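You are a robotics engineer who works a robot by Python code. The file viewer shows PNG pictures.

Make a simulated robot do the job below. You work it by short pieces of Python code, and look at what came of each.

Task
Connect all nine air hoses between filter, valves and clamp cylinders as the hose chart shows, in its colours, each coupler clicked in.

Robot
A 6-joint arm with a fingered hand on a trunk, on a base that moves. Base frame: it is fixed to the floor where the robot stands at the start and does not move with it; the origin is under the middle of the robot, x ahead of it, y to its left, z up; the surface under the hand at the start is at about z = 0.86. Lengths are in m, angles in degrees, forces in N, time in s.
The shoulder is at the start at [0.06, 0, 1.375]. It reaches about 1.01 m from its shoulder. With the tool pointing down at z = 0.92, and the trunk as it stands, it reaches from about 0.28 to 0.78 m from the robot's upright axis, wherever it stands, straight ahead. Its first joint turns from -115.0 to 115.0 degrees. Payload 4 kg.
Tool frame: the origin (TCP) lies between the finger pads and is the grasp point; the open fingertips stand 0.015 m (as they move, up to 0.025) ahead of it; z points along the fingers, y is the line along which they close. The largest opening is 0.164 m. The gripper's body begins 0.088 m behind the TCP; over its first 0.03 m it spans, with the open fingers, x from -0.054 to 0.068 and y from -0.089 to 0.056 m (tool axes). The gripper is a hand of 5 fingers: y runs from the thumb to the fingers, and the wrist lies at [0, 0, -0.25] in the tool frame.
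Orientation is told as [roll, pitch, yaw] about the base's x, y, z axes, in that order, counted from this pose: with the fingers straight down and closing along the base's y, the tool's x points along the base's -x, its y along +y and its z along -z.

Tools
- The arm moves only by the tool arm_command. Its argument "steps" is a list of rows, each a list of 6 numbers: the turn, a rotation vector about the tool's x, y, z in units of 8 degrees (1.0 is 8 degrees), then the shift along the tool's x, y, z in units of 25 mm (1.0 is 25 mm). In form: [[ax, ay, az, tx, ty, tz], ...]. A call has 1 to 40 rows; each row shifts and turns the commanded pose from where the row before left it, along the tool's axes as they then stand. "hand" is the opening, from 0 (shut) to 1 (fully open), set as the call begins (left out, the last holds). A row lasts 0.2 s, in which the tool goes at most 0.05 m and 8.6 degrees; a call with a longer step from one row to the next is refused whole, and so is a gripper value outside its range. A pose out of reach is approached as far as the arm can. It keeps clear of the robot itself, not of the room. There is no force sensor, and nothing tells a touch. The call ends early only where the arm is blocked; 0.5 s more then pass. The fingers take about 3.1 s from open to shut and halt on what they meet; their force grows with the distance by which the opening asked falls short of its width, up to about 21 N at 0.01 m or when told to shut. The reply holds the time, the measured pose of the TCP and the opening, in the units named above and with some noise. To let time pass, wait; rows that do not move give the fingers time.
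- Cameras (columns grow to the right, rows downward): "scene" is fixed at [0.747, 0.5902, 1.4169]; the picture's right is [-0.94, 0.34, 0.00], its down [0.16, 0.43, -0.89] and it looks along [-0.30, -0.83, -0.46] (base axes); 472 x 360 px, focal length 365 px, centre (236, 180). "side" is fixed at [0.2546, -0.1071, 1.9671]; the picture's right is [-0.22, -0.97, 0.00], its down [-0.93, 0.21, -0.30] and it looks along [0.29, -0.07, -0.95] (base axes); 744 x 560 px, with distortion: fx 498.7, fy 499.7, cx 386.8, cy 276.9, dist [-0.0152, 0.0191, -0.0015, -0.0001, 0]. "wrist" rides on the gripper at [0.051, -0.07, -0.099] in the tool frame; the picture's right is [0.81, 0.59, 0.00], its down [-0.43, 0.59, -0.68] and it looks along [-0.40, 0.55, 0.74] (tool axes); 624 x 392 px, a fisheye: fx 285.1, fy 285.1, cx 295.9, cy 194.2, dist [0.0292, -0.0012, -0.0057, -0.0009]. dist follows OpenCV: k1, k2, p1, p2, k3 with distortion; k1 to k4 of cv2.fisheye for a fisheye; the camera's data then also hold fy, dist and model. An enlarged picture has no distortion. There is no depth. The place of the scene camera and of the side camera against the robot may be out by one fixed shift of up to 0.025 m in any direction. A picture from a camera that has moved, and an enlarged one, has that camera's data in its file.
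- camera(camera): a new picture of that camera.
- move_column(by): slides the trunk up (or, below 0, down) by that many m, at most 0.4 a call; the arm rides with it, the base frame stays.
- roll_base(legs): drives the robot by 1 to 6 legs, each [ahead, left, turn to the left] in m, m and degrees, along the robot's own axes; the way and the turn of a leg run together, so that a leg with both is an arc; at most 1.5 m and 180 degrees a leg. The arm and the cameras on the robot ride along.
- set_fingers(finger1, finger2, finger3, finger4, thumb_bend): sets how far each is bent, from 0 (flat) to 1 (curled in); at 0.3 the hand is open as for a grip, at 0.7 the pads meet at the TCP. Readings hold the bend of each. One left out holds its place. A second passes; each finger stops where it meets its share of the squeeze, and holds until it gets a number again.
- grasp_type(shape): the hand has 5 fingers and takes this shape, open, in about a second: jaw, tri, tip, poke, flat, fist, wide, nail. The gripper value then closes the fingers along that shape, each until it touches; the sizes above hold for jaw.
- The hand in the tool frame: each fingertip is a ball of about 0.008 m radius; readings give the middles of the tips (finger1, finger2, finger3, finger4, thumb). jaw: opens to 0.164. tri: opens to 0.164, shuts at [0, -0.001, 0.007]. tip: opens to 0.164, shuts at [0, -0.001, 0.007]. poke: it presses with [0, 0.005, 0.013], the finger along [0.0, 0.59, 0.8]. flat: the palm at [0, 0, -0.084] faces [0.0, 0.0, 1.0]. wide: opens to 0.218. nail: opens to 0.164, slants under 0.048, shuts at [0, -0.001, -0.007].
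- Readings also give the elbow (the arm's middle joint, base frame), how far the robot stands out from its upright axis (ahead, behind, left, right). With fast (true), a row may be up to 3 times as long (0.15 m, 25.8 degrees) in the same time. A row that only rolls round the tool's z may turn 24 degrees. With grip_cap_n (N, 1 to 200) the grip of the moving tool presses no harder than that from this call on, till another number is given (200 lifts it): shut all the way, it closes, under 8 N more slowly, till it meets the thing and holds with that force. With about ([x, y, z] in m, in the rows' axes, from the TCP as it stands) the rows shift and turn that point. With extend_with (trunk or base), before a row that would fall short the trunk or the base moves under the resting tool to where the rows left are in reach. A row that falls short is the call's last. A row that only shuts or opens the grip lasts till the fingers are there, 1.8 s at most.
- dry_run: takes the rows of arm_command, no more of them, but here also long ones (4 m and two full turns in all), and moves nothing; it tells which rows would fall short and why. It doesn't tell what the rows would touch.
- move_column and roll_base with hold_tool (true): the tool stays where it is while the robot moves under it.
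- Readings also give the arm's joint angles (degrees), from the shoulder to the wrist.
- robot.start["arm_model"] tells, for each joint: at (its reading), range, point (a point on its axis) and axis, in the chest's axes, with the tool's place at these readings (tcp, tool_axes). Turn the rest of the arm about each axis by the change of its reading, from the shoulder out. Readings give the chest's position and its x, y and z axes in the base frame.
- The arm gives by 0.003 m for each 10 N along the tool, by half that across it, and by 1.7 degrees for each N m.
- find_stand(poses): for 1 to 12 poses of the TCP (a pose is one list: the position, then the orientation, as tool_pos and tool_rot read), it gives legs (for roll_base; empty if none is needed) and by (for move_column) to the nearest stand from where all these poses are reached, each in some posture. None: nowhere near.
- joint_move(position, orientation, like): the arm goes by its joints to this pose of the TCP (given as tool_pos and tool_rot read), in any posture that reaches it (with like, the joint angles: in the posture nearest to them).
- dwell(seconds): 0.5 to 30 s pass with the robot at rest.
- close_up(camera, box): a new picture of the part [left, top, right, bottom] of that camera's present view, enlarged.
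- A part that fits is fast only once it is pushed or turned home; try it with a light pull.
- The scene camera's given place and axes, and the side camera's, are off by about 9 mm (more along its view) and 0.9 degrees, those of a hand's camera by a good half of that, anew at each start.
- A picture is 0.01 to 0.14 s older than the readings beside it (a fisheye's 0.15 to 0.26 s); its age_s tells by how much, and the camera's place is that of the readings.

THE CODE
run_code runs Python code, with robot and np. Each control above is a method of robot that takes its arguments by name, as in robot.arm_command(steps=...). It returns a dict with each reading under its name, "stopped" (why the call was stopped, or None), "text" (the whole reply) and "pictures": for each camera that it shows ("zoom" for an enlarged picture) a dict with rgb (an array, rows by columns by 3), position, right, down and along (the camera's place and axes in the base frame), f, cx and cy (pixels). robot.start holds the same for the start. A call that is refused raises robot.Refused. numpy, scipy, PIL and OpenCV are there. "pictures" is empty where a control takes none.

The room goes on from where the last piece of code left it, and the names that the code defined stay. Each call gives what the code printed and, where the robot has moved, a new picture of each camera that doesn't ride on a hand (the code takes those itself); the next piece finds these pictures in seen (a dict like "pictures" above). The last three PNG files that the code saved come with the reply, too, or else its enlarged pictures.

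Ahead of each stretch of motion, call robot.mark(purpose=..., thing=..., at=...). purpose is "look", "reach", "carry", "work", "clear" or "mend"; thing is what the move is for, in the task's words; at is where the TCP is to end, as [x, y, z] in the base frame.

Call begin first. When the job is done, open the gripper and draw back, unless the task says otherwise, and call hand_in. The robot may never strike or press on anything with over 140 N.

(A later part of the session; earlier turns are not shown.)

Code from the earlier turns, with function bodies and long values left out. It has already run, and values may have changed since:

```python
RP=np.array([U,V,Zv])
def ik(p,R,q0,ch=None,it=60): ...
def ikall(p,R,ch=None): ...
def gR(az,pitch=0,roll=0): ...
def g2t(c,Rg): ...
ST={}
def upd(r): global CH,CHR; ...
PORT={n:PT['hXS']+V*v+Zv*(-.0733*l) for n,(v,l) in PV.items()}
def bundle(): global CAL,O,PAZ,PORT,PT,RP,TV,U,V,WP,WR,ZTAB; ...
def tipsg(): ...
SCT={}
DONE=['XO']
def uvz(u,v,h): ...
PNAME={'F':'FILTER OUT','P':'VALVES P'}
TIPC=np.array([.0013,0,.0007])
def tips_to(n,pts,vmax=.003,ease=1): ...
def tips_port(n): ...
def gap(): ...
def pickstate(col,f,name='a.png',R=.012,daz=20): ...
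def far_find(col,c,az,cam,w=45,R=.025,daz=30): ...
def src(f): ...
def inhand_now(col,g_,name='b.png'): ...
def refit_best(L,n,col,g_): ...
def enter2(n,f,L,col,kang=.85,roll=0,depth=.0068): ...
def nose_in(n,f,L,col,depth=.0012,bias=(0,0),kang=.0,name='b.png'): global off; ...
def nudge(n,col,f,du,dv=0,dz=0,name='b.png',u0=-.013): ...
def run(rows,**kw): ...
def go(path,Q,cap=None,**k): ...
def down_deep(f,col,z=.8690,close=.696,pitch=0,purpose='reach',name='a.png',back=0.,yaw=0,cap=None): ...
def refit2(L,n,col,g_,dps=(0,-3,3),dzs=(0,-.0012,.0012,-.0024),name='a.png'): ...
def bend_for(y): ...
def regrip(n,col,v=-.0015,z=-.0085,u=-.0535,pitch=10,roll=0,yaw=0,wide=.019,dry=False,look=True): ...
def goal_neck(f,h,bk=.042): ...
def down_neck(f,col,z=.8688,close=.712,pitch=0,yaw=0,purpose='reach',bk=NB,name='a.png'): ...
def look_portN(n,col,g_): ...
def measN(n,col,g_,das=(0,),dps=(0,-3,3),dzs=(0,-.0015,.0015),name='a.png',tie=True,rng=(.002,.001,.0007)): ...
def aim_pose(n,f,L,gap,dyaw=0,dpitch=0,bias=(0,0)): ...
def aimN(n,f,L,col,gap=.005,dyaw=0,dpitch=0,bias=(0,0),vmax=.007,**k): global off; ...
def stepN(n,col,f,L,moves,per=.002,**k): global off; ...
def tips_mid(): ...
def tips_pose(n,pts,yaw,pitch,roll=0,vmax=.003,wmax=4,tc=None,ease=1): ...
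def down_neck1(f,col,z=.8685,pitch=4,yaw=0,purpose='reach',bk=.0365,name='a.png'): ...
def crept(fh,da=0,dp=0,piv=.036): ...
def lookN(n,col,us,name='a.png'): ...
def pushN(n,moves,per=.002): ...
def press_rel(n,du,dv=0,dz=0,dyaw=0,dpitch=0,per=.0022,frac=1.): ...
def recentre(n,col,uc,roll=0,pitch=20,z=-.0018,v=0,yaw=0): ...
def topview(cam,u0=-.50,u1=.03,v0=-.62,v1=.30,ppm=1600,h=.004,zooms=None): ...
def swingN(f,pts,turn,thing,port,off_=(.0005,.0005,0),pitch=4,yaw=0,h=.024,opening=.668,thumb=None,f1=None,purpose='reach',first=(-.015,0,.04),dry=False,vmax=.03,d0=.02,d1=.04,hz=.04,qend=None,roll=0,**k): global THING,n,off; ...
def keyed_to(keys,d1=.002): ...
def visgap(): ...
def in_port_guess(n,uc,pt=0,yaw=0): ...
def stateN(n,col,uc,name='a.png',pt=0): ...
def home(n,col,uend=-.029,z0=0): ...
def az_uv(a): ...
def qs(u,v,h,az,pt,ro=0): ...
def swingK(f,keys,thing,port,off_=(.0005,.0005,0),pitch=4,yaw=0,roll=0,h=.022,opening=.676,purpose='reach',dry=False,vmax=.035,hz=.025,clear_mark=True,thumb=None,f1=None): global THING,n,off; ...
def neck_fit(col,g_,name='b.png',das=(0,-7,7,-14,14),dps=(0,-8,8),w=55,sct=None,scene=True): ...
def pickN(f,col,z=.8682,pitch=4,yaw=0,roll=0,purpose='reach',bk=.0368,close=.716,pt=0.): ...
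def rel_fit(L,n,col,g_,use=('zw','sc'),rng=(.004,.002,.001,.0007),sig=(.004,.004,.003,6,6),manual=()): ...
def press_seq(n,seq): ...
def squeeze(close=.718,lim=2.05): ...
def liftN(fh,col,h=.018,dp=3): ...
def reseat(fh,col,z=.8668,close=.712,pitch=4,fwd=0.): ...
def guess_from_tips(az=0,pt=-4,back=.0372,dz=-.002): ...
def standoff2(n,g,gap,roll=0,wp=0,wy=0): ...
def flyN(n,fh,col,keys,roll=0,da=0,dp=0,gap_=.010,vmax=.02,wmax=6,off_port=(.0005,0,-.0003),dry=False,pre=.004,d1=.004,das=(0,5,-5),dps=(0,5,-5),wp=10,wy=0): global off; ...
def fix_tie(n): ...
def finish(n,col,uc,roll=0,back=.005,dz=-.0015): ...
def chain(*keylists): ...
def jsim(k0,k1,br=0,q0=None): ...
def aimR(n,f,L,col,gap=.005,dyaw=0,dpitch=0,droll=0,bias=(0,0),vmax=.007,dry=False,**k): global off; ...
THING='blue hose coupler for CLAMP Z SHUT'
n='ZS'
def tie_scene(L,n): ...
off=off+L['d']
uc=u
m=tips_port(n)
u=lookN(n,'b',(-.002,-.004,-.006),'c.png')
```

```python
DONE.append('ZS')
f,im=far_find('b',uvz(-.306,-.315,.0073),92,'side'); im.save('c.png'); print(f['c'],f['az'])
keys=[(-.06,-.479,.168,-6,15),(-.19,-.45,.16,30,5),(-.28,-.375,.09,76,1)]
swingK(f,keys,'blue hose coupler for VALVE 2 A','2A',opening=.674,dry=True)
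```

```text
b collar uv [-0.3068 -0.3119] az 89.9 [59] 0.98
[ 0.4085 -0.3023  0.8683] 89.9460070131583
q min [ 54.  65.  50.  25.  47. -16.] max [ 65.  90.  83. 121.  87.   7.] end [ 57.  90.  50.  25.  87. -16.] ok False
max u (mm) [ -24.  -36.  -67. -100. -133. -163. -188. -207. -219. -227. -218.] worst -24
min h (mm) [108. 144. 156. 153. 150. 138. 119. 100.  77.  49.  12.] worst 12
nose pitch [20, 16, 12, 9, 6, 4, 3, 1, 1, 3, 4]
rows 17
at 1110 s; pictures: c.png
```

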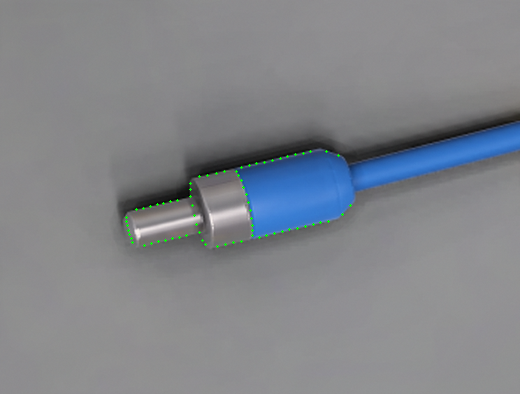

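```python
for yw in (0,-4,-8):
    out=[]
    for pt in (4,0,-2,-4,-6):
        cg,Rg1=goal_neck(f,.0065,.0362); Rg1=Rg1@gR(yw,pt); p,R=g2t(cg,Rg1); s=ikall(p,R)[0][0]; out.append((int(s[2]),int(s[4])))
    print(yw,out)
for k in [(-.30,-.345,.026,88,-2),(-.30,-.27,.06,82,5),(-.26,-.17,.12,62,18),(-.17,-.13,.155,38,26),(-.095,-.15,.16,14,27)]: qs(*k)
```

```text
0 [(47, 87), (54, 81), (57, 78), (60, 75), (63, 72)]
-4 [(50, 85), (57, 79), (59, 76), (62, 73), (65, 70)]
-8 [(53, 82), (59, 77), (62, 74), (64, 71), (67, 68)]
(-0.3, -0.345, 0.026, 88, -2, 0) [([57, 83, 62, 25, 77, -16], True), ([57, 83, 62, -155, -77, 164], True)]
(-0.3, -0.27, 0.06, 82, 5, 0) [([54, 76, 77, 35, 74, -17], True), ([54, 76, 77, -145, -74, 163], True)]
(-0.26, -0.17, 0.12, 62, 18, 0) [([51, 68, 97, 62, 73, -21], True), ([51, 68, 97, -118, -73, 159], True)]
(-0.17, -0.13, 0.155, 38, 26, 0) [([43, 65, 106, 96, 73, -27], True), ([43, 65, 106, -84, -73, 153], True)]
(-0.095, -0.15, 0.16, 14, 27, 0) [([35, 64, 109, 130, 71, -31], True), ([35, 64, 109, -50, -71, 149], True)]
at 1110 s; pictures: none, as the robot has not moved
```

```python
keys=[(-.06,-.479,.168,-6,15),(-.19,-.45,.16,30,3),(-.28,-.375,.09,74,-4)]
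swingK(f,keys,'blue hose coupler for VALVE 2 A','2A',opening=.674,pitch=-3,yaw=-1,thumb=.58,f1=.58)
f=pickstate('b',f)
```

```text
q min [ 54.  65.  61.  24.  47. -16.] max [ 64.  83.  83. 121.  77.   8.] end [ 56.  83.  61.  24.  76. -16.] ok True
t 1115.1 pinch [ 0.4086 -0.3383  0.884 ] err(mm,g-frame) [ 1.2 -0.7  1.1] rot [0.37 0.06 0.03] q [ 56.2  82.7  62.1  24.4  75.8 -16. ]
  f2 [  0.5 -12.7   1.9] f4 [ 0.8 13.2  0.6] [0.57, 0.67, 1.0, 0.67, 0.57]
b collar uv [-0.3048 -0.3147] az 90.4 [65] 0.96
pinch goal in hand frame [ 13.5  -1.5 -13.3] daz 1.4 | hand higher than thought: camera -0.2 reading 1.0
at 1115 s; pictures: scene, side, a.png
```

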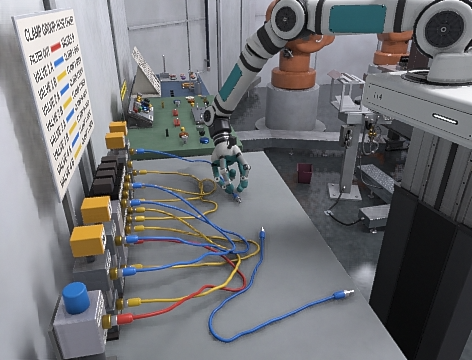

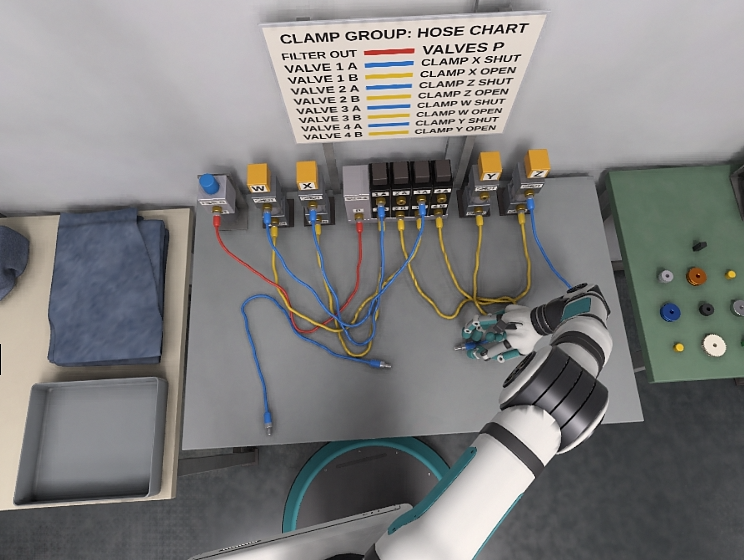

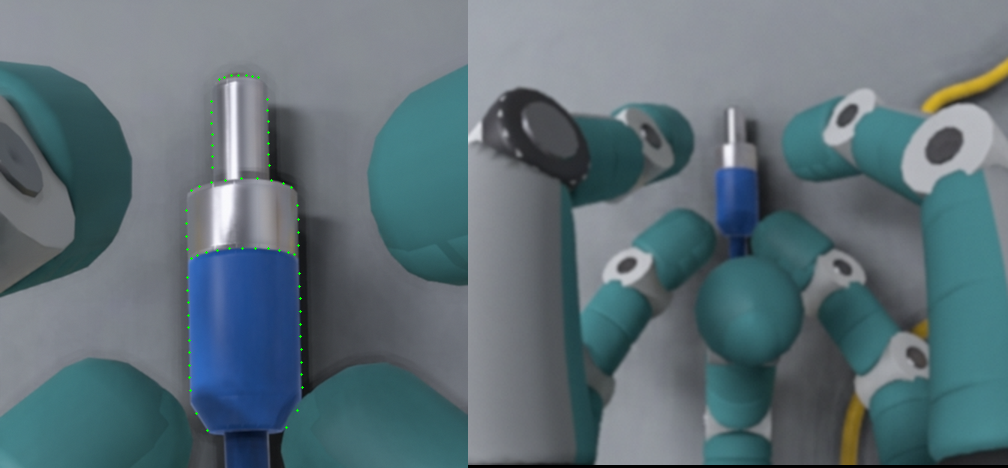

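```python
fh,ok=pickN(f,'b',bk=.0362,z=.8669,close=.714,pitch=-3); print(ok)
```

```text
t 1116.6 pinch [ 0.4109 -0.3419  0.8686] err(mm,g-frame) [-0.  -1.1  2.1] rot [ 0.23 -0.11  0.04] q [ 55.9  86.3  57.2  23.6  77.4 -15.9]
  f2 [  0.5 -12.7   1.9] f4 [ 0.1 13.8  1.6] [0.57, 0.68, 1.0, 0.67, 0.57]
in hand: collar [36.8  0.7  2.3] yaw 0.0 pitch 2.1 | world pitch -0.9 | rear from tips [ 4.2  0.2 -0.7] [67] 0.94 gap 26.4 vis 6.7
  f2 [ 1.6 -8.1  2.7] f4 [1.8 9.4 2.3] [0.57, 0.7, 1.0, 0.69, 0.57]
  vis 0.90
in hand: collar [39.2 -0.5  3. ] yaw 0.3 pitch 2.1 | world pitch -0.9 | rear from tips [ 5.1 -1.4 -0.7] [63] 0.96 gap 17.4 vis 0.9
True
at 1118 s; pictures: scene, side, a.png, b.png
```

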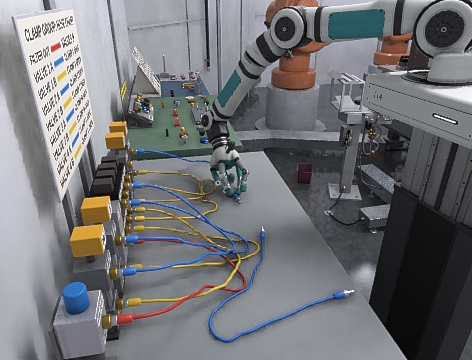

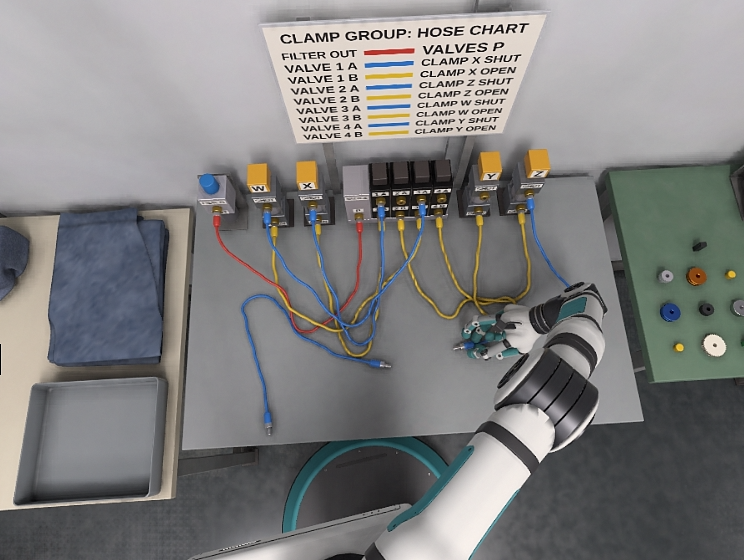

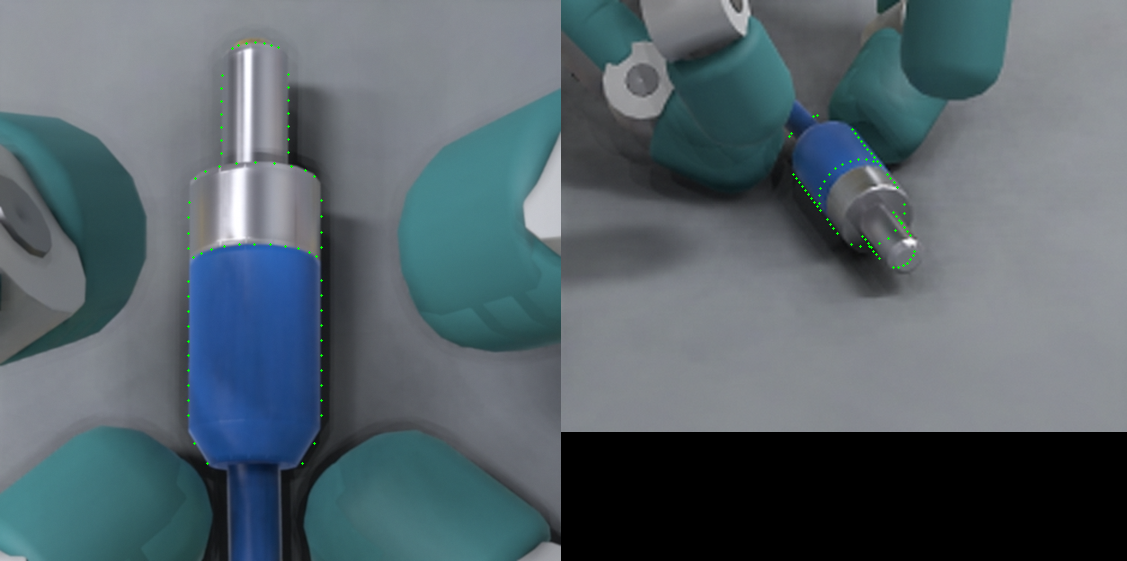

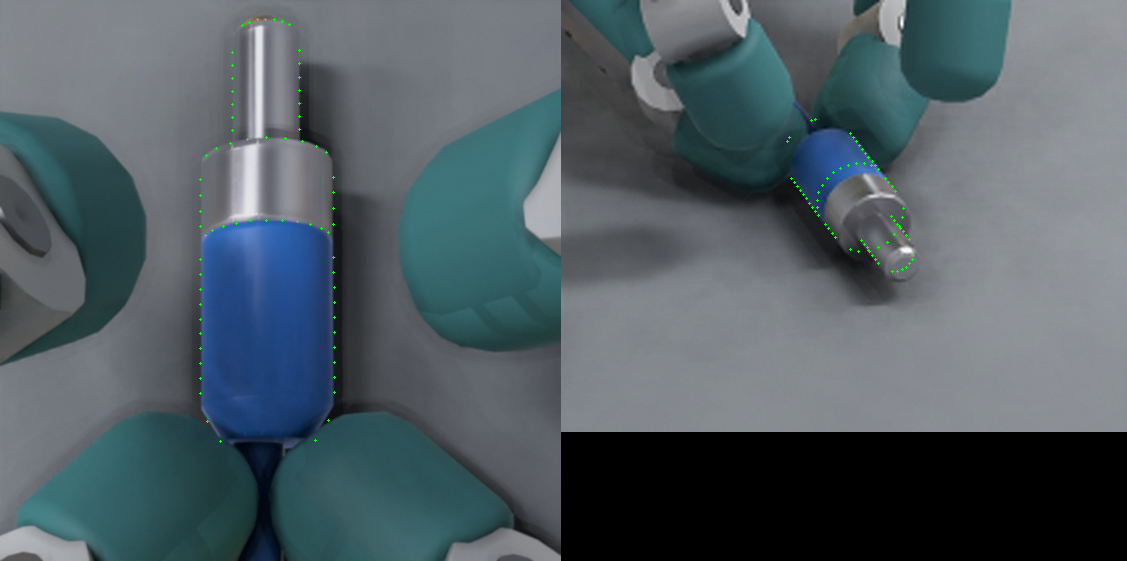

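```python
fh,ok=liftN(fh,'b',dp=1)
```

```text
t 1119.1 pinch [ 0.4104 -0.3416  0.8862] err(mm,g-frame) [ 0.4 -0.7  1.8] rot [ 0.13  0.22 -0.11] q [ 56.1  84.   59.2  23.9  78.3 -16.1]
  f2 [ 1.6 -9.2  2. ] f4 [1.8 9.4 2.3] [0.57, 0.69, 1.0, 0.69, 0.57]
in hand: collar [39.6  0.7 -3.8] yaw 0.1 pitch -3.0 | world pitch -5.0 | rear from tips [ 5.6  0.5 -4.2] [62] 0.96 gap 18.6 vis 2.1
held True
at 1119 s; pictures: scene, side, c.png
```

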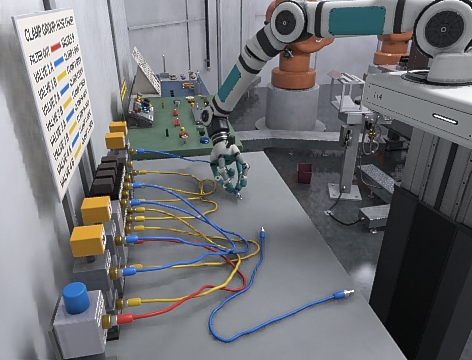

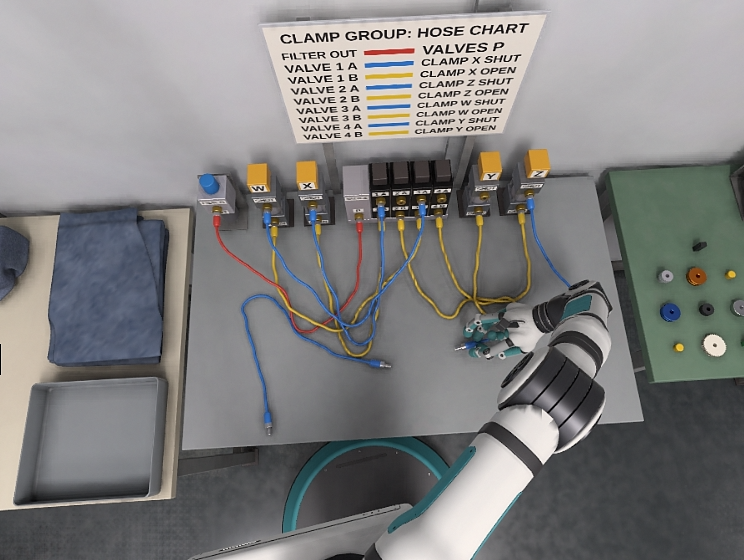

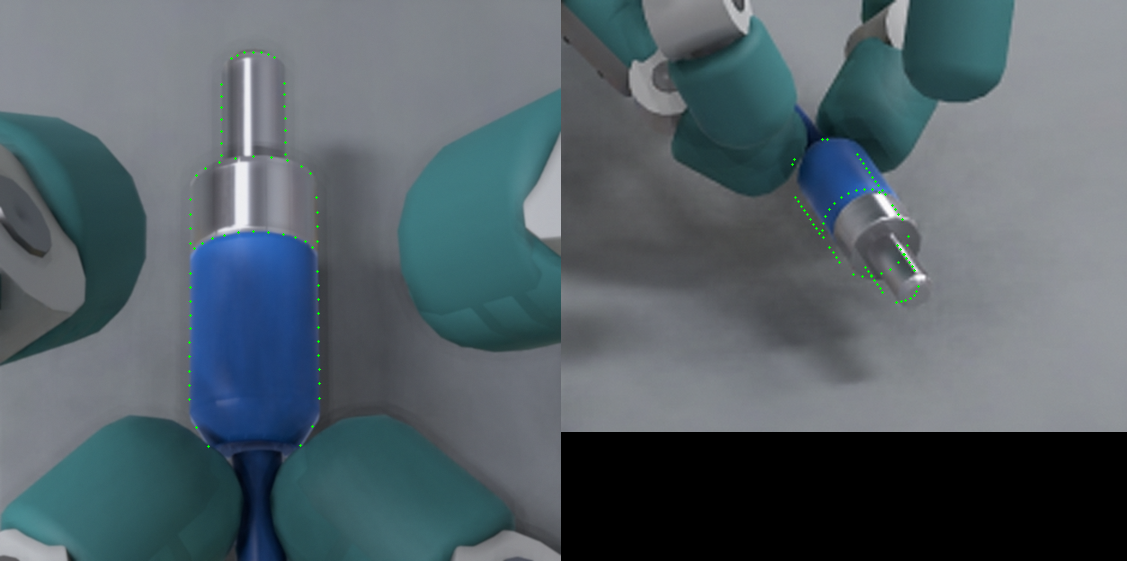

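```python
keys=[(-.30,-.275,.06,84,5),(-.265,-.18,.115,66,17),(-.185,-.135,.15,42,26),(-.10,-.15,.155,17,26),(-.078,-.188,.138,3,21)]
flyN(n,fh,'b',keys,da=10,dp=1,wp=14,wy=12,off_port=(.001,0,.0003),dry=True)
f,L=flyN(n,fh,'b',keys,da=10,dp=1,wp=14,wy=12,off_port=(.001,0,.0003),dps=(0,5,-5,10))
```

```text
q min [ 30.  65.  58.  24.  56. -29.] max [ 56.  85. 108. 154.  79. -16.] end [ 30.  66. 106. 154.  56. -29.] ok True
max u (mm) [-218. -224. -231. -225. -215. -196. -169. -127.  -82.  -47.  -25.] worst -25
min h (mm) [ 14.  32.  53.  74.  95. 111. 118. 127. 128. 123.  99.] worst 14
nose pitch [-2, 1, 6, 10, 15, 20, 25, 26, 26, 22, 16]
rows 26
[[ 54  77  74  33  76 -16]
 [ 51  70  91  56  75 -17]
 [ 45  67 102  88  74 -23]
 [ 37  66 107 122  70 -27]
 [ 34  65 108 139  63 -28]]
q min [ 30.  65.  58.  24.  56. -29.] max [ 56.  85. 108. 154.  79. -16.] end [ 30.  66. 106. 154.  56. -29.] ok True
t 1124.8 pinch [ 0.6664 -0.2362  0.9721] err(mm,g-frame) [0.2 2.  0.3] rot [-0.05  0.29 -0.1 ] q [ 29.4  65.  106.7 154.6  56.1 -29.1]
  f2 [ 1.6 -9.2  2. ] f4 [1.3 9.2 1.4] [0.57, 0.69, 1.0, 0.69, 0.57]
vis 2.07
scene tie failed (13, np.float64(0.00011658430876438355))
cam shift [-1.1  1.2 -1.1] hole (boss [-0.8  1.2 -0.7]) slide -1.0 | tip u,v,z [-11.7   1.8  -2.3] yaw 13.3 pitch 11.2 [54, 44] 0.87 | in hand [38.2  7.1 -3.4] 11.4 -4.8
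gap 18.4
at 1125 s; pictures: scene, side, a.png
```

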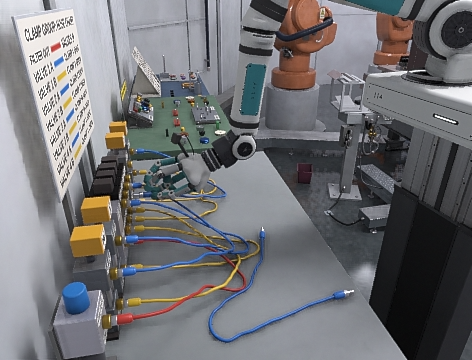

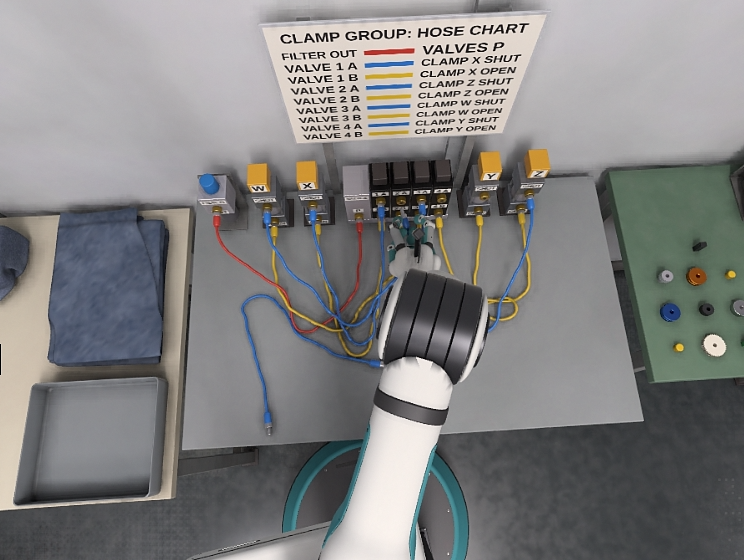

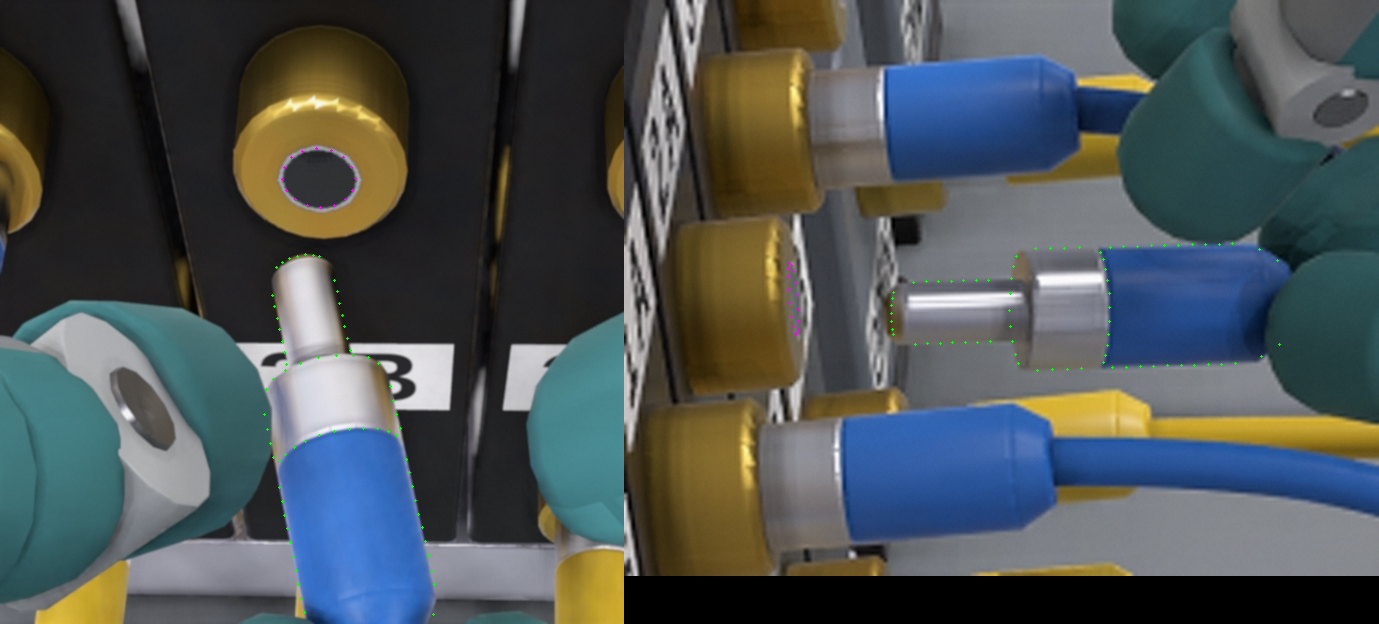

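```python
SCT['2A']=np.zeros(3)
f,L=aimR(n,f,L,'b',gap=.004,dyaw=-2,dpitch=-2,rng=(.003,.002,.001,.0007))
print(ST['q'], L['d'], L['how'])
```

```text
q min [ 28.  64. 106. 154.  53. -29.] max [ 30.  65. 107. 157.  56. -28.] end [ 28.  64. 106. 157.  53. -28.] ok True
t 1126.6 pinch [ 0.6745 -0.2377  0.9766] err(mm,g-frame) [1.3 1.9 0.4] rot [-0.3   0.25  0.11] q [ 27.9  63.5 106.5 157.8  52.3 -28.8]
  f2 [  1.7 -10.5   1.7] f4 [0.6 8.5 2.3] [0.57, 0.69, 1.0, 0.7, 0.57]
cam shift [ 0.7 -0.8  0.5] boss (boss [ 0.7 -0.8  0.5]) slide -0.8 | tip u,v,z [-2.8  0.3  0.2] yaw 12.4 pitch 9.8 [51, 43] 0.98 | in hand [38.8  7.9 -4.1] 12.6 -4.3
gap 19.1
[ 27.9  63.5 106.5 157.8  52.3 -28.8] [ 0.0005 -0.0009  0.0005] boss (boss [ 0.7 -0.8  0.5])
at 1127 s; pictures: scene, side, a.png
```

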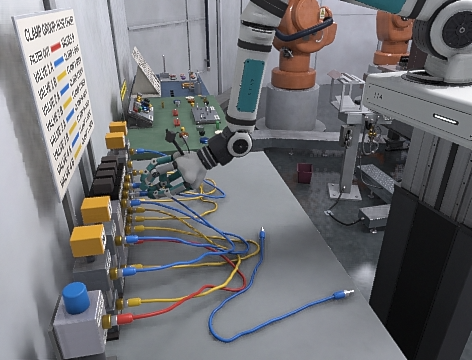

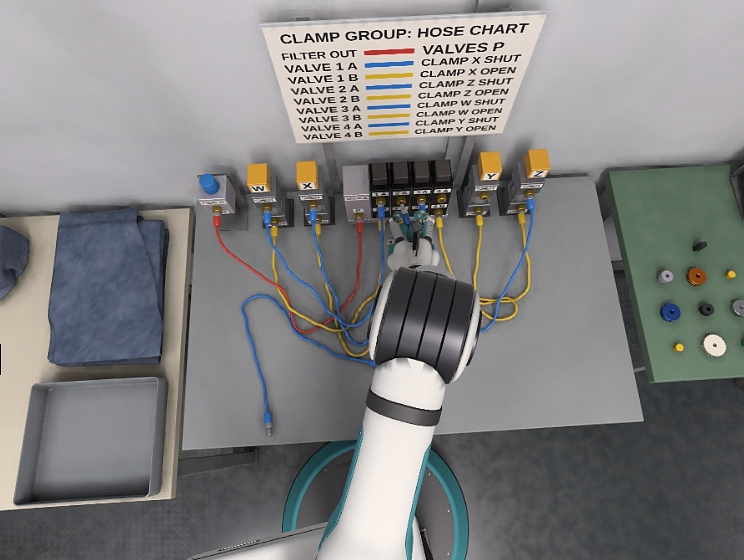

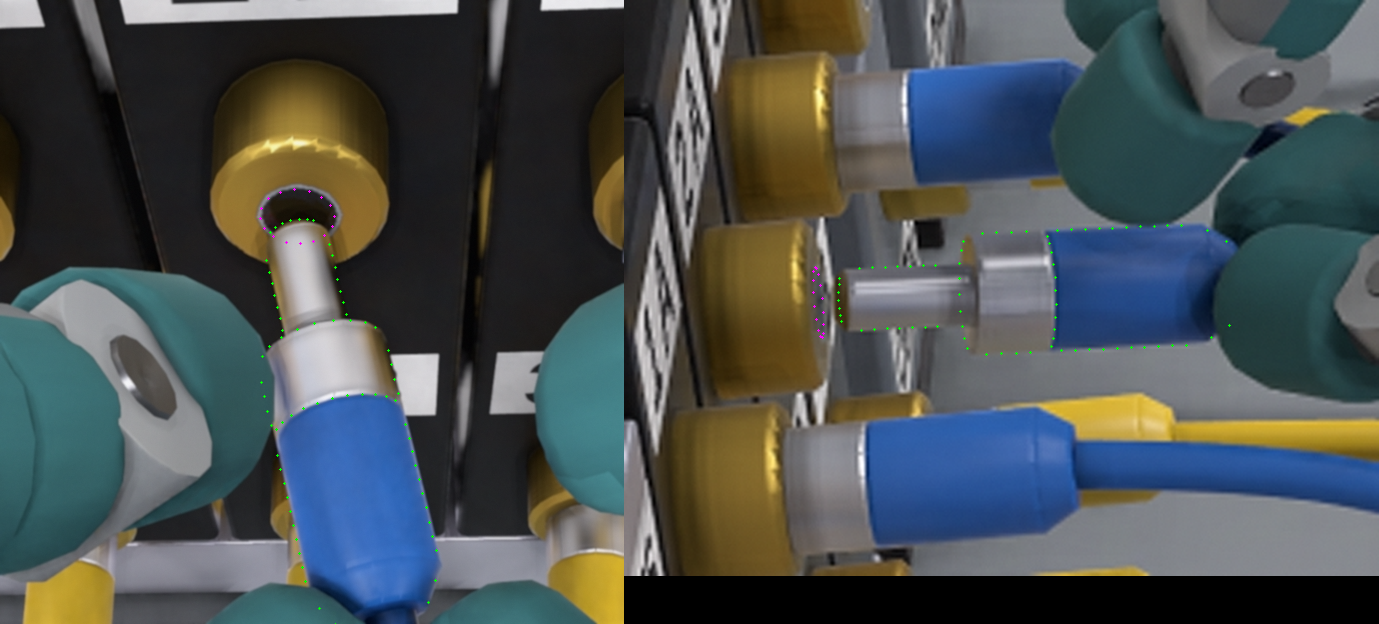

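```python
off=off+L['d']; L['d']=np.zeros(3)
press_seq(n,[(1.5,-.1,0,0,0),(1.5,-.1,0,0,0),(1.5,0,0,0,0)])
f,L=measN(n,'b',f['g'],tie=False,dps=(0,),dzs=(0,),rng=(.003,.002,.001,.0007)); print(ST['q'])
```

```text
t 1128.2 pinch [ 0.6774 -0.2391  0.977 ] err(mm,g-frame) [0.  1.2 1.1] rot [-0.32  0.25  0.01] q [ 27.8  63.6 105.8 157.8  51.8 -28.6]
  f2 [  1.7 -10.5   1.7] f4 [0.6 8.5 2.3] [0.57, 0.69, 1.0, 0.7, 0.57]
   tips mid (reading) [-51.4 -11.4  -4.4] f2 [-50.8 -20.9  -5. ] f4 [-52.   -1.9  -3.8]
cam shift [-0.7  0.2 -0.6] hole (boss [-0.7  0.2 -0.6]) slide -0.7 | tip u,v,z [0.4 0.1 0. ] yaw 12.4 pitch 9.2 [50, 47] 0.94 | in hand [38.3  7.7 -3.4] 12.6 -4.8
gap 19.1
[ 27.8  63.6 105.8 157.8  51.8 -28.6]
at 1128 s; pictures: scene, side, a.png
```

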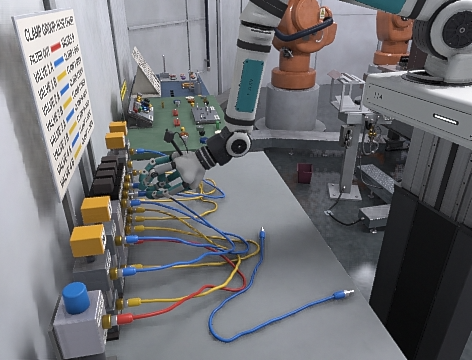

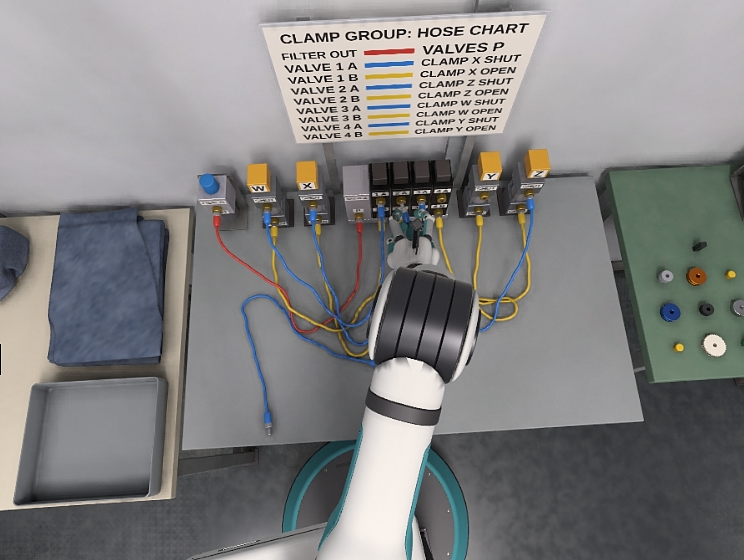

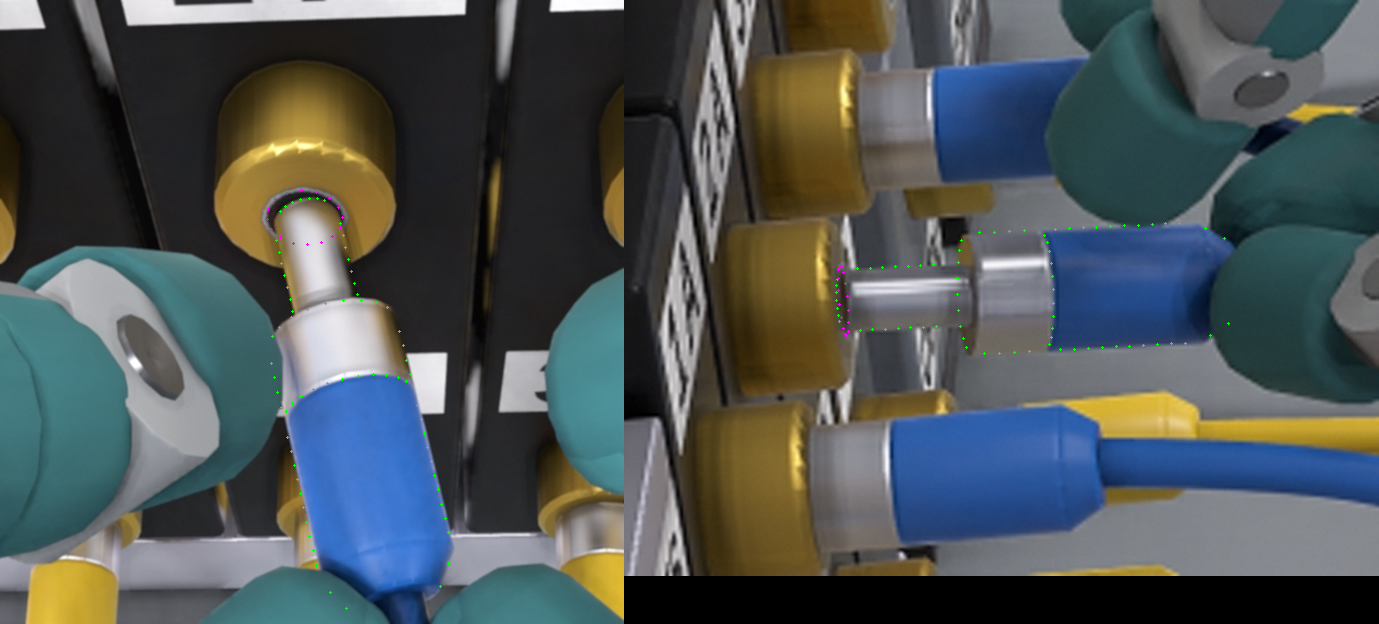

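```python
press_seq(n,[(1.5,.1,.1,0,0),(1.5,.3,.2,0,0)])
f,L=measN(n,'b',f['g'],tie=False,dps=(0,),dzs=(0,),rng=(.003,.002,.001,.0007)); print(ST['q'])
```

```text
t 1129.0 pinch [ 0.6793 -0.2389  0.9762] err(mm,g-frame) [-1.4  1.3  0.3] rot [-0.32  0.25  0.01] q [ 27.6  63.7 105.5 157.8  51.5 -28.5]
  f2 [  1.1 -11.2   0.6] f4 [1.9 6.3 2.3] [0.57, 0.68, 1.0, 0.71, 0.57]
   tips mid (reading) [-49.1 -12.3  -5.7] f2 [-49.3 -21.   -7.1] f4 [-48.9  -3.6  -4.4]
cam shift [-1.4  0.5 -1.2] hole (boss [-1.1  0.4 -0.9]) slide -0.4 | tip u,v,z [2.2 0.4 0.1] yaw 14.4 pitch 9.2 [54, 39] 0.94 | in hand [38.   6.8 -2.9] 14.5 -4.8
gap 17.6
[ 27.6  63.7 105.5 157.8  51.5 -28.5]
at 1129 s; pictures: scene, side, a.png
```

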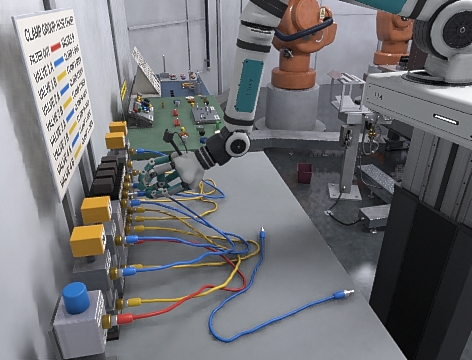

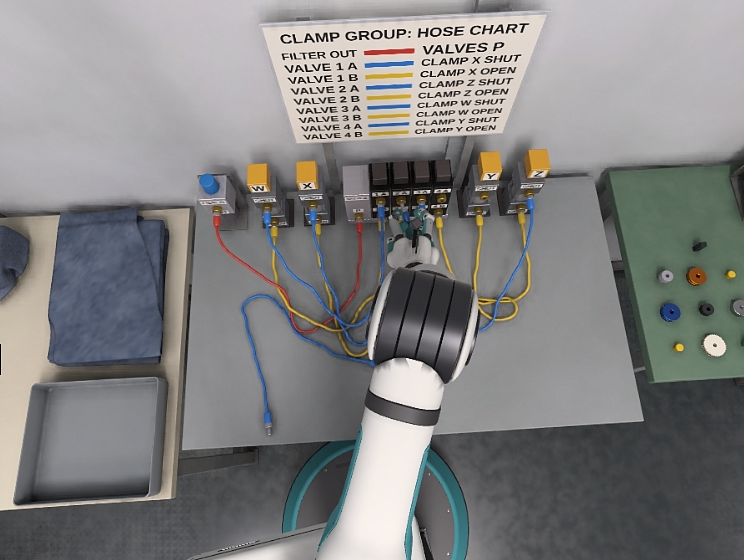

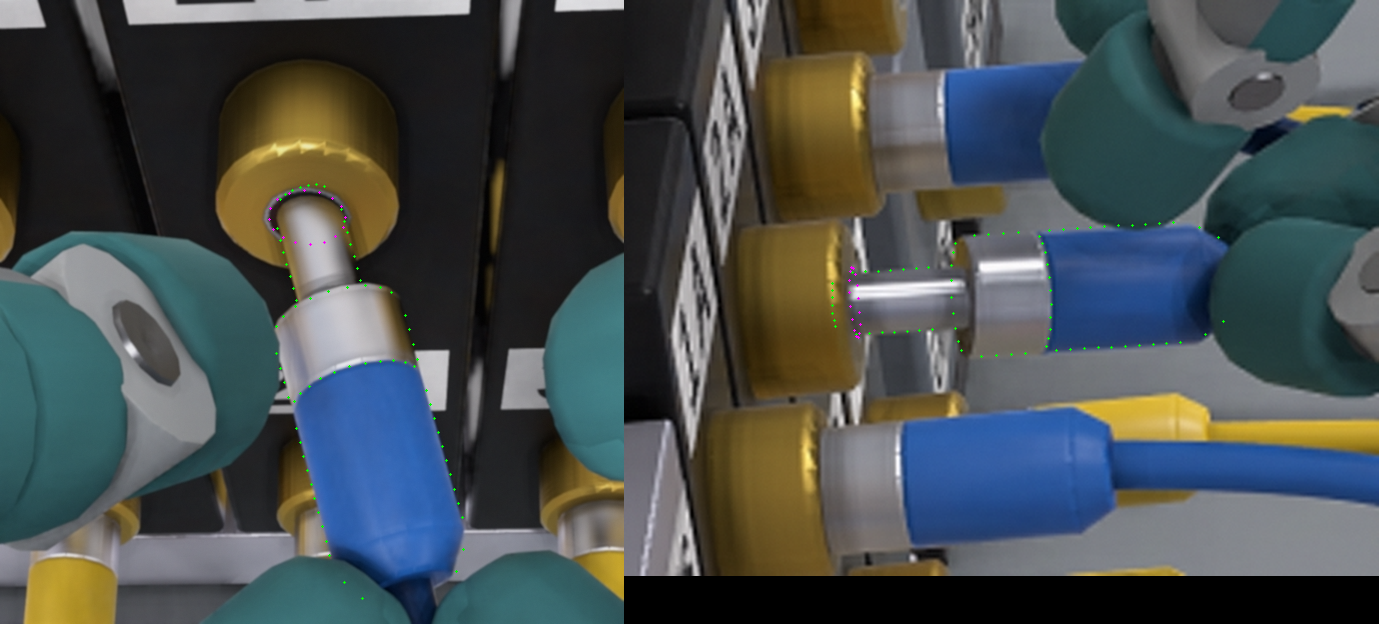

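```python
press_seq(n,[(.5,2.2,1.2,-.3,-1.2)]*4)
f,L=measN(n,'b',dict(c=f['g']['c'],az=f['g']['az']-7,pt=f['g']['pt']),tie=False,das=(0,-3,3),dps=(0,),dzs=(0,),rng=(.004,.002,.001,.0007)); print(ST['q'])
```

```text
t 1130.3 pinch [ 0.6821 -0.231   0.9799] err(mm,g-frame) [-2.   0.5 -0.9] rot [ 0.01  0.17 -0.14] q [ 25.6  60.7 106.3 160.1  44.6 -27.5]
  f2 [  1.1 -11.2   0.6] f4 [-0.2  4.4  3.4] [0.57, 0.68, 1.0, 0.71, 0.57]
   tips mid (reading) [-48.7  -5.   -1.8] f2 [-48.  -12.8  -3.5] f4 [-49.3   2.7  -0.1]
cam shift [-2.5 -0.  -1.8] hole (boss [-0.1 -0.4 -0.1]) slide -0.5 | tip u,v,z [ 3.6  0.2 -0.2] yaw 5.1 pitch 5.8 [53, 43] 0.88 | in hand [37.6  1.4 -3. ] 6.7 -3.4
gap 15.9
[ 25.6  60.7 106.3 160.1  44.6 -27.5]
at 1130 s; pictures: scene, side, a.png
```

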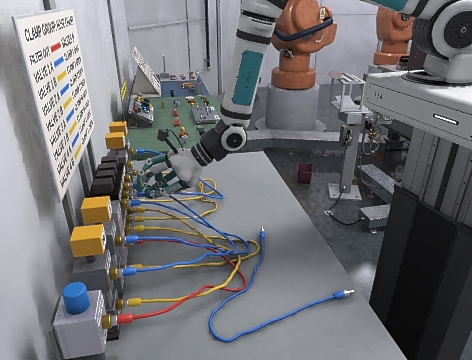

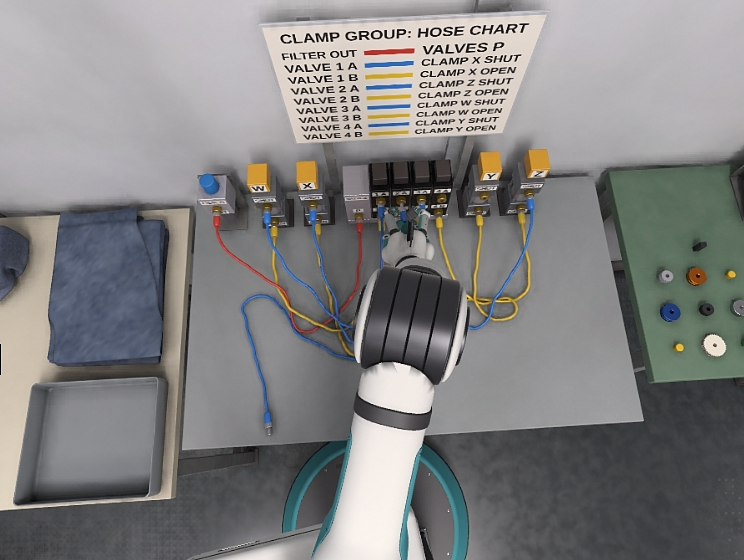

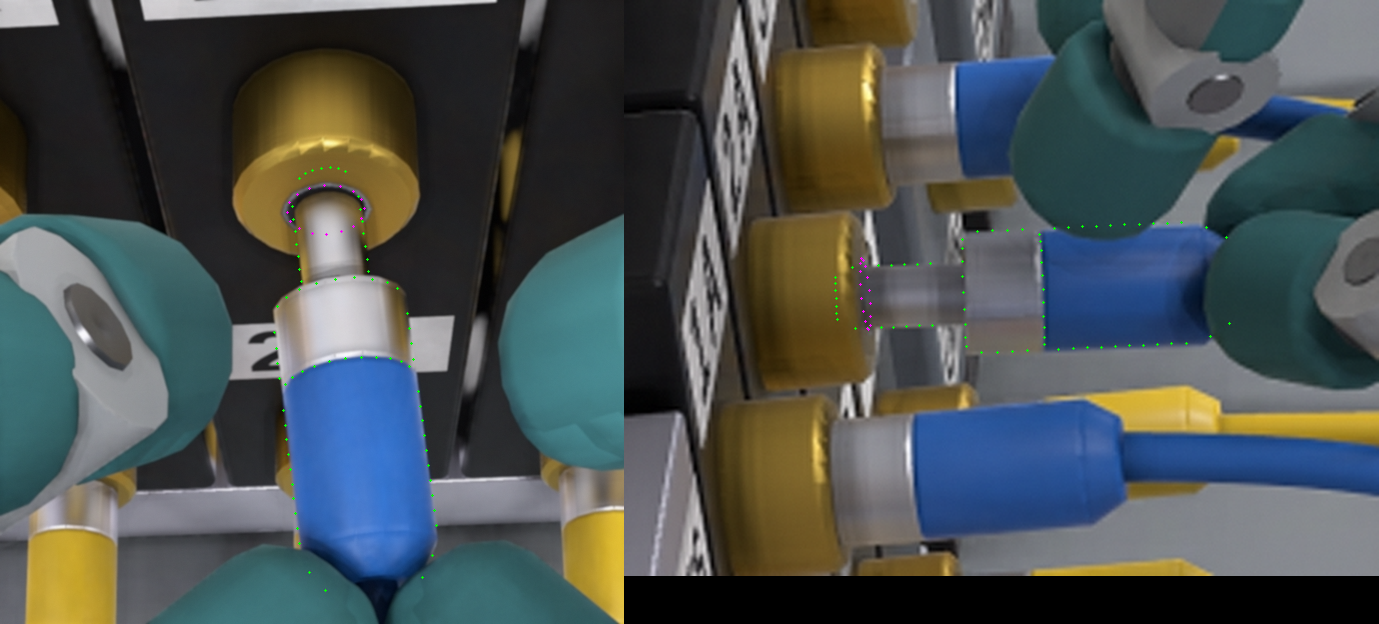

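```python
press_seq(n,[(.7,1.6,1.3,.3,-.8),(.9,1.6,1.3,.3,-.8),(1.2,1.3,1.2,.3,-.8),(1.5,.2,.4,0,0)])
u=lookN(n,'b',(-.007,-.009,-.011,-.005)); print(ST['q'])
```

```text
t 1131.5 pinch [ 0.6877 -0.2253  0.9844] err(mm,g-frame) [-1.5  2.4 -0.8] rot [-0.13  0.3   0.38] q [ 25.1  59.1 105.7 158.   40.  -25.8]
  f2 [ 1.8 -9.6  1.8] f4 [1.7 6.1 4.7] [0.57, 0.69, 1.0, 0.71, 0.57]
   tips mid (reading) [-42.8   3.1   4.2] f2 [-42.6  -4.6   2.4] f4 [-43.   10.9   5.9]
   collar u -6.9 pitch 3.5 [30] give [-1.4  2.5 -0.9]
gap 16.0
[ 25.1  59.1 105.7 158.   40.  -25.8]
at 1132 s; pictures: scene, side, a.png
```

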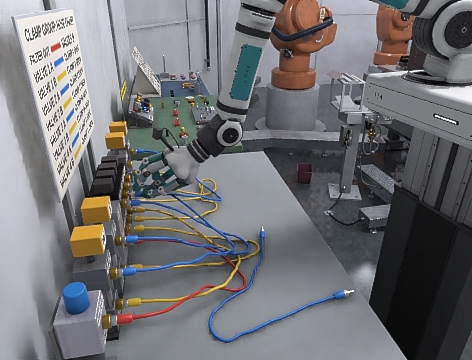

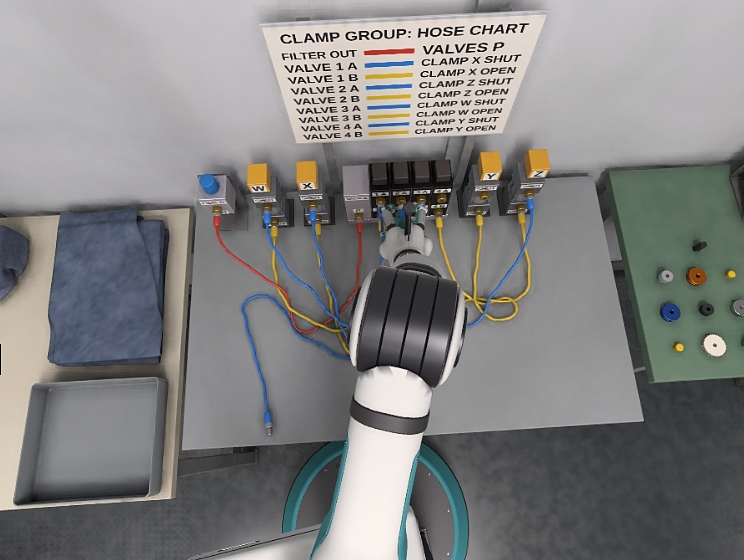

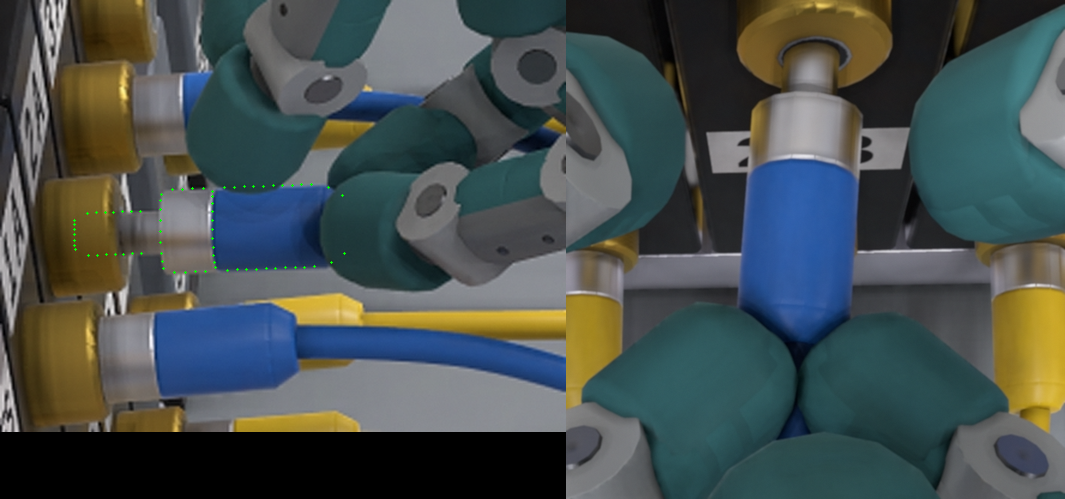

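```python
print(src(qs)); print(off, TIPC)
for yaw,roll in ((0,0),(2,0),(2,3),(0,4),(3,3)):
    Rg1=gR(PAZ,0,roll)@gR(yaw,20)
    for uu in (-.046,-.0275):
        p,R=g2t(PORT[n]+RP.T@np.array([uu,0,0])-off-Rg1@TIPC,Rg1); q,e=ik(p,R,ST['q'].copy()); print(yaw,roll,uu,np.round(q,1))
```

```text
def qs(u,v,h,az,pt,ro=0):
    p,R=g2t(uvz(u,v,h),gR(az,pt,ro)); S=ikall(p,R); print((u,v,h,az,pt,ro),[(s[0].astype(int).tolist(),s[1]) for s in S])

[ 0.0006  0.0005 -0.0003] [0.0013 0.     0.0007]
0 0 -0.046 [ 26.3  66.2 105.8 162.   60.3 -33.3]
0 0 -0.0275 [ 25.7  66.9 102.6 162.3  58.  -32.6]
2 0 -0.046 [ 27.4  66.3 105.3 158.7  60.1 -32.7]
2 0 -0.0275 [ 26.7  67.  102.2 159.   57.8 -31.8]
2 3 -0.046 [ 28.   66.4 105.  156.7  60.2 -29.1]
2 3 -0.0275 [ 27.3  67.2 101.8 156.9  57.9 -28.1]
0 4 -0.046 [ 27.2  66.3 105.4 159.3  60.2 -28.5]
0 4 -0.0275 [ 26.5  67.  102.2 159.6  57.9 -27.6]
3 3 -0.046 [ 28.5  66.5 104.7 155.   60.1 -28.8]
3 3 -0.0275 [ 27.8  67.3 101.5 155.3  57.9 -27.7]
at 1132 s; pictures: none, as the robot has not moved
```

```python
m=recentre(n,'b',-.0069,z=-.0018,roll=1,yaw=2)
u=lookN(n,'b',(-.007,-.009,-.005,-.011),'c.png'); print(ST['q'])
```

```text
t 1133.7 pinch [ 0.6843 -0.2291  0.9811] err(mm,g-frame) [ 1.   1.3 -0.2] rot [-0.09 -0.02  0.12] q [ 27.2  66.5 105.2 158.5  60.4 -31.8]
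  f2 [ -0.2 -15.8   1.5] f4 [-0.1 15.4  0.5] [0.57, 0.66, 1.0, 0.66, 0.57]
   tips mid (reading) [-47.4   0.5  -1.5] f2 [-47.1 -15.1  -1.3] f4 [-47.7  16.   -1.8]
  f2 [  2.  -10.7   2.5] f4 [1.2 9.  1.8] [0.57, 0.68, 1.0, 0.69, 0.57]
   tips mid (reading) [-47.   -0.1  -1.4] f2 [-46.4  -9.9  -1.1] f4 [-47.6   9.8  -1.8]
   collar u -6.4 pitch 2.9 [30] give [ 0.1  1.4 -1.4]
gap 19.7
[ 27.2  66.5 105.3 158.5  60.4 -31.8]
at 1135 s; pictures: scene, side, c.png
```

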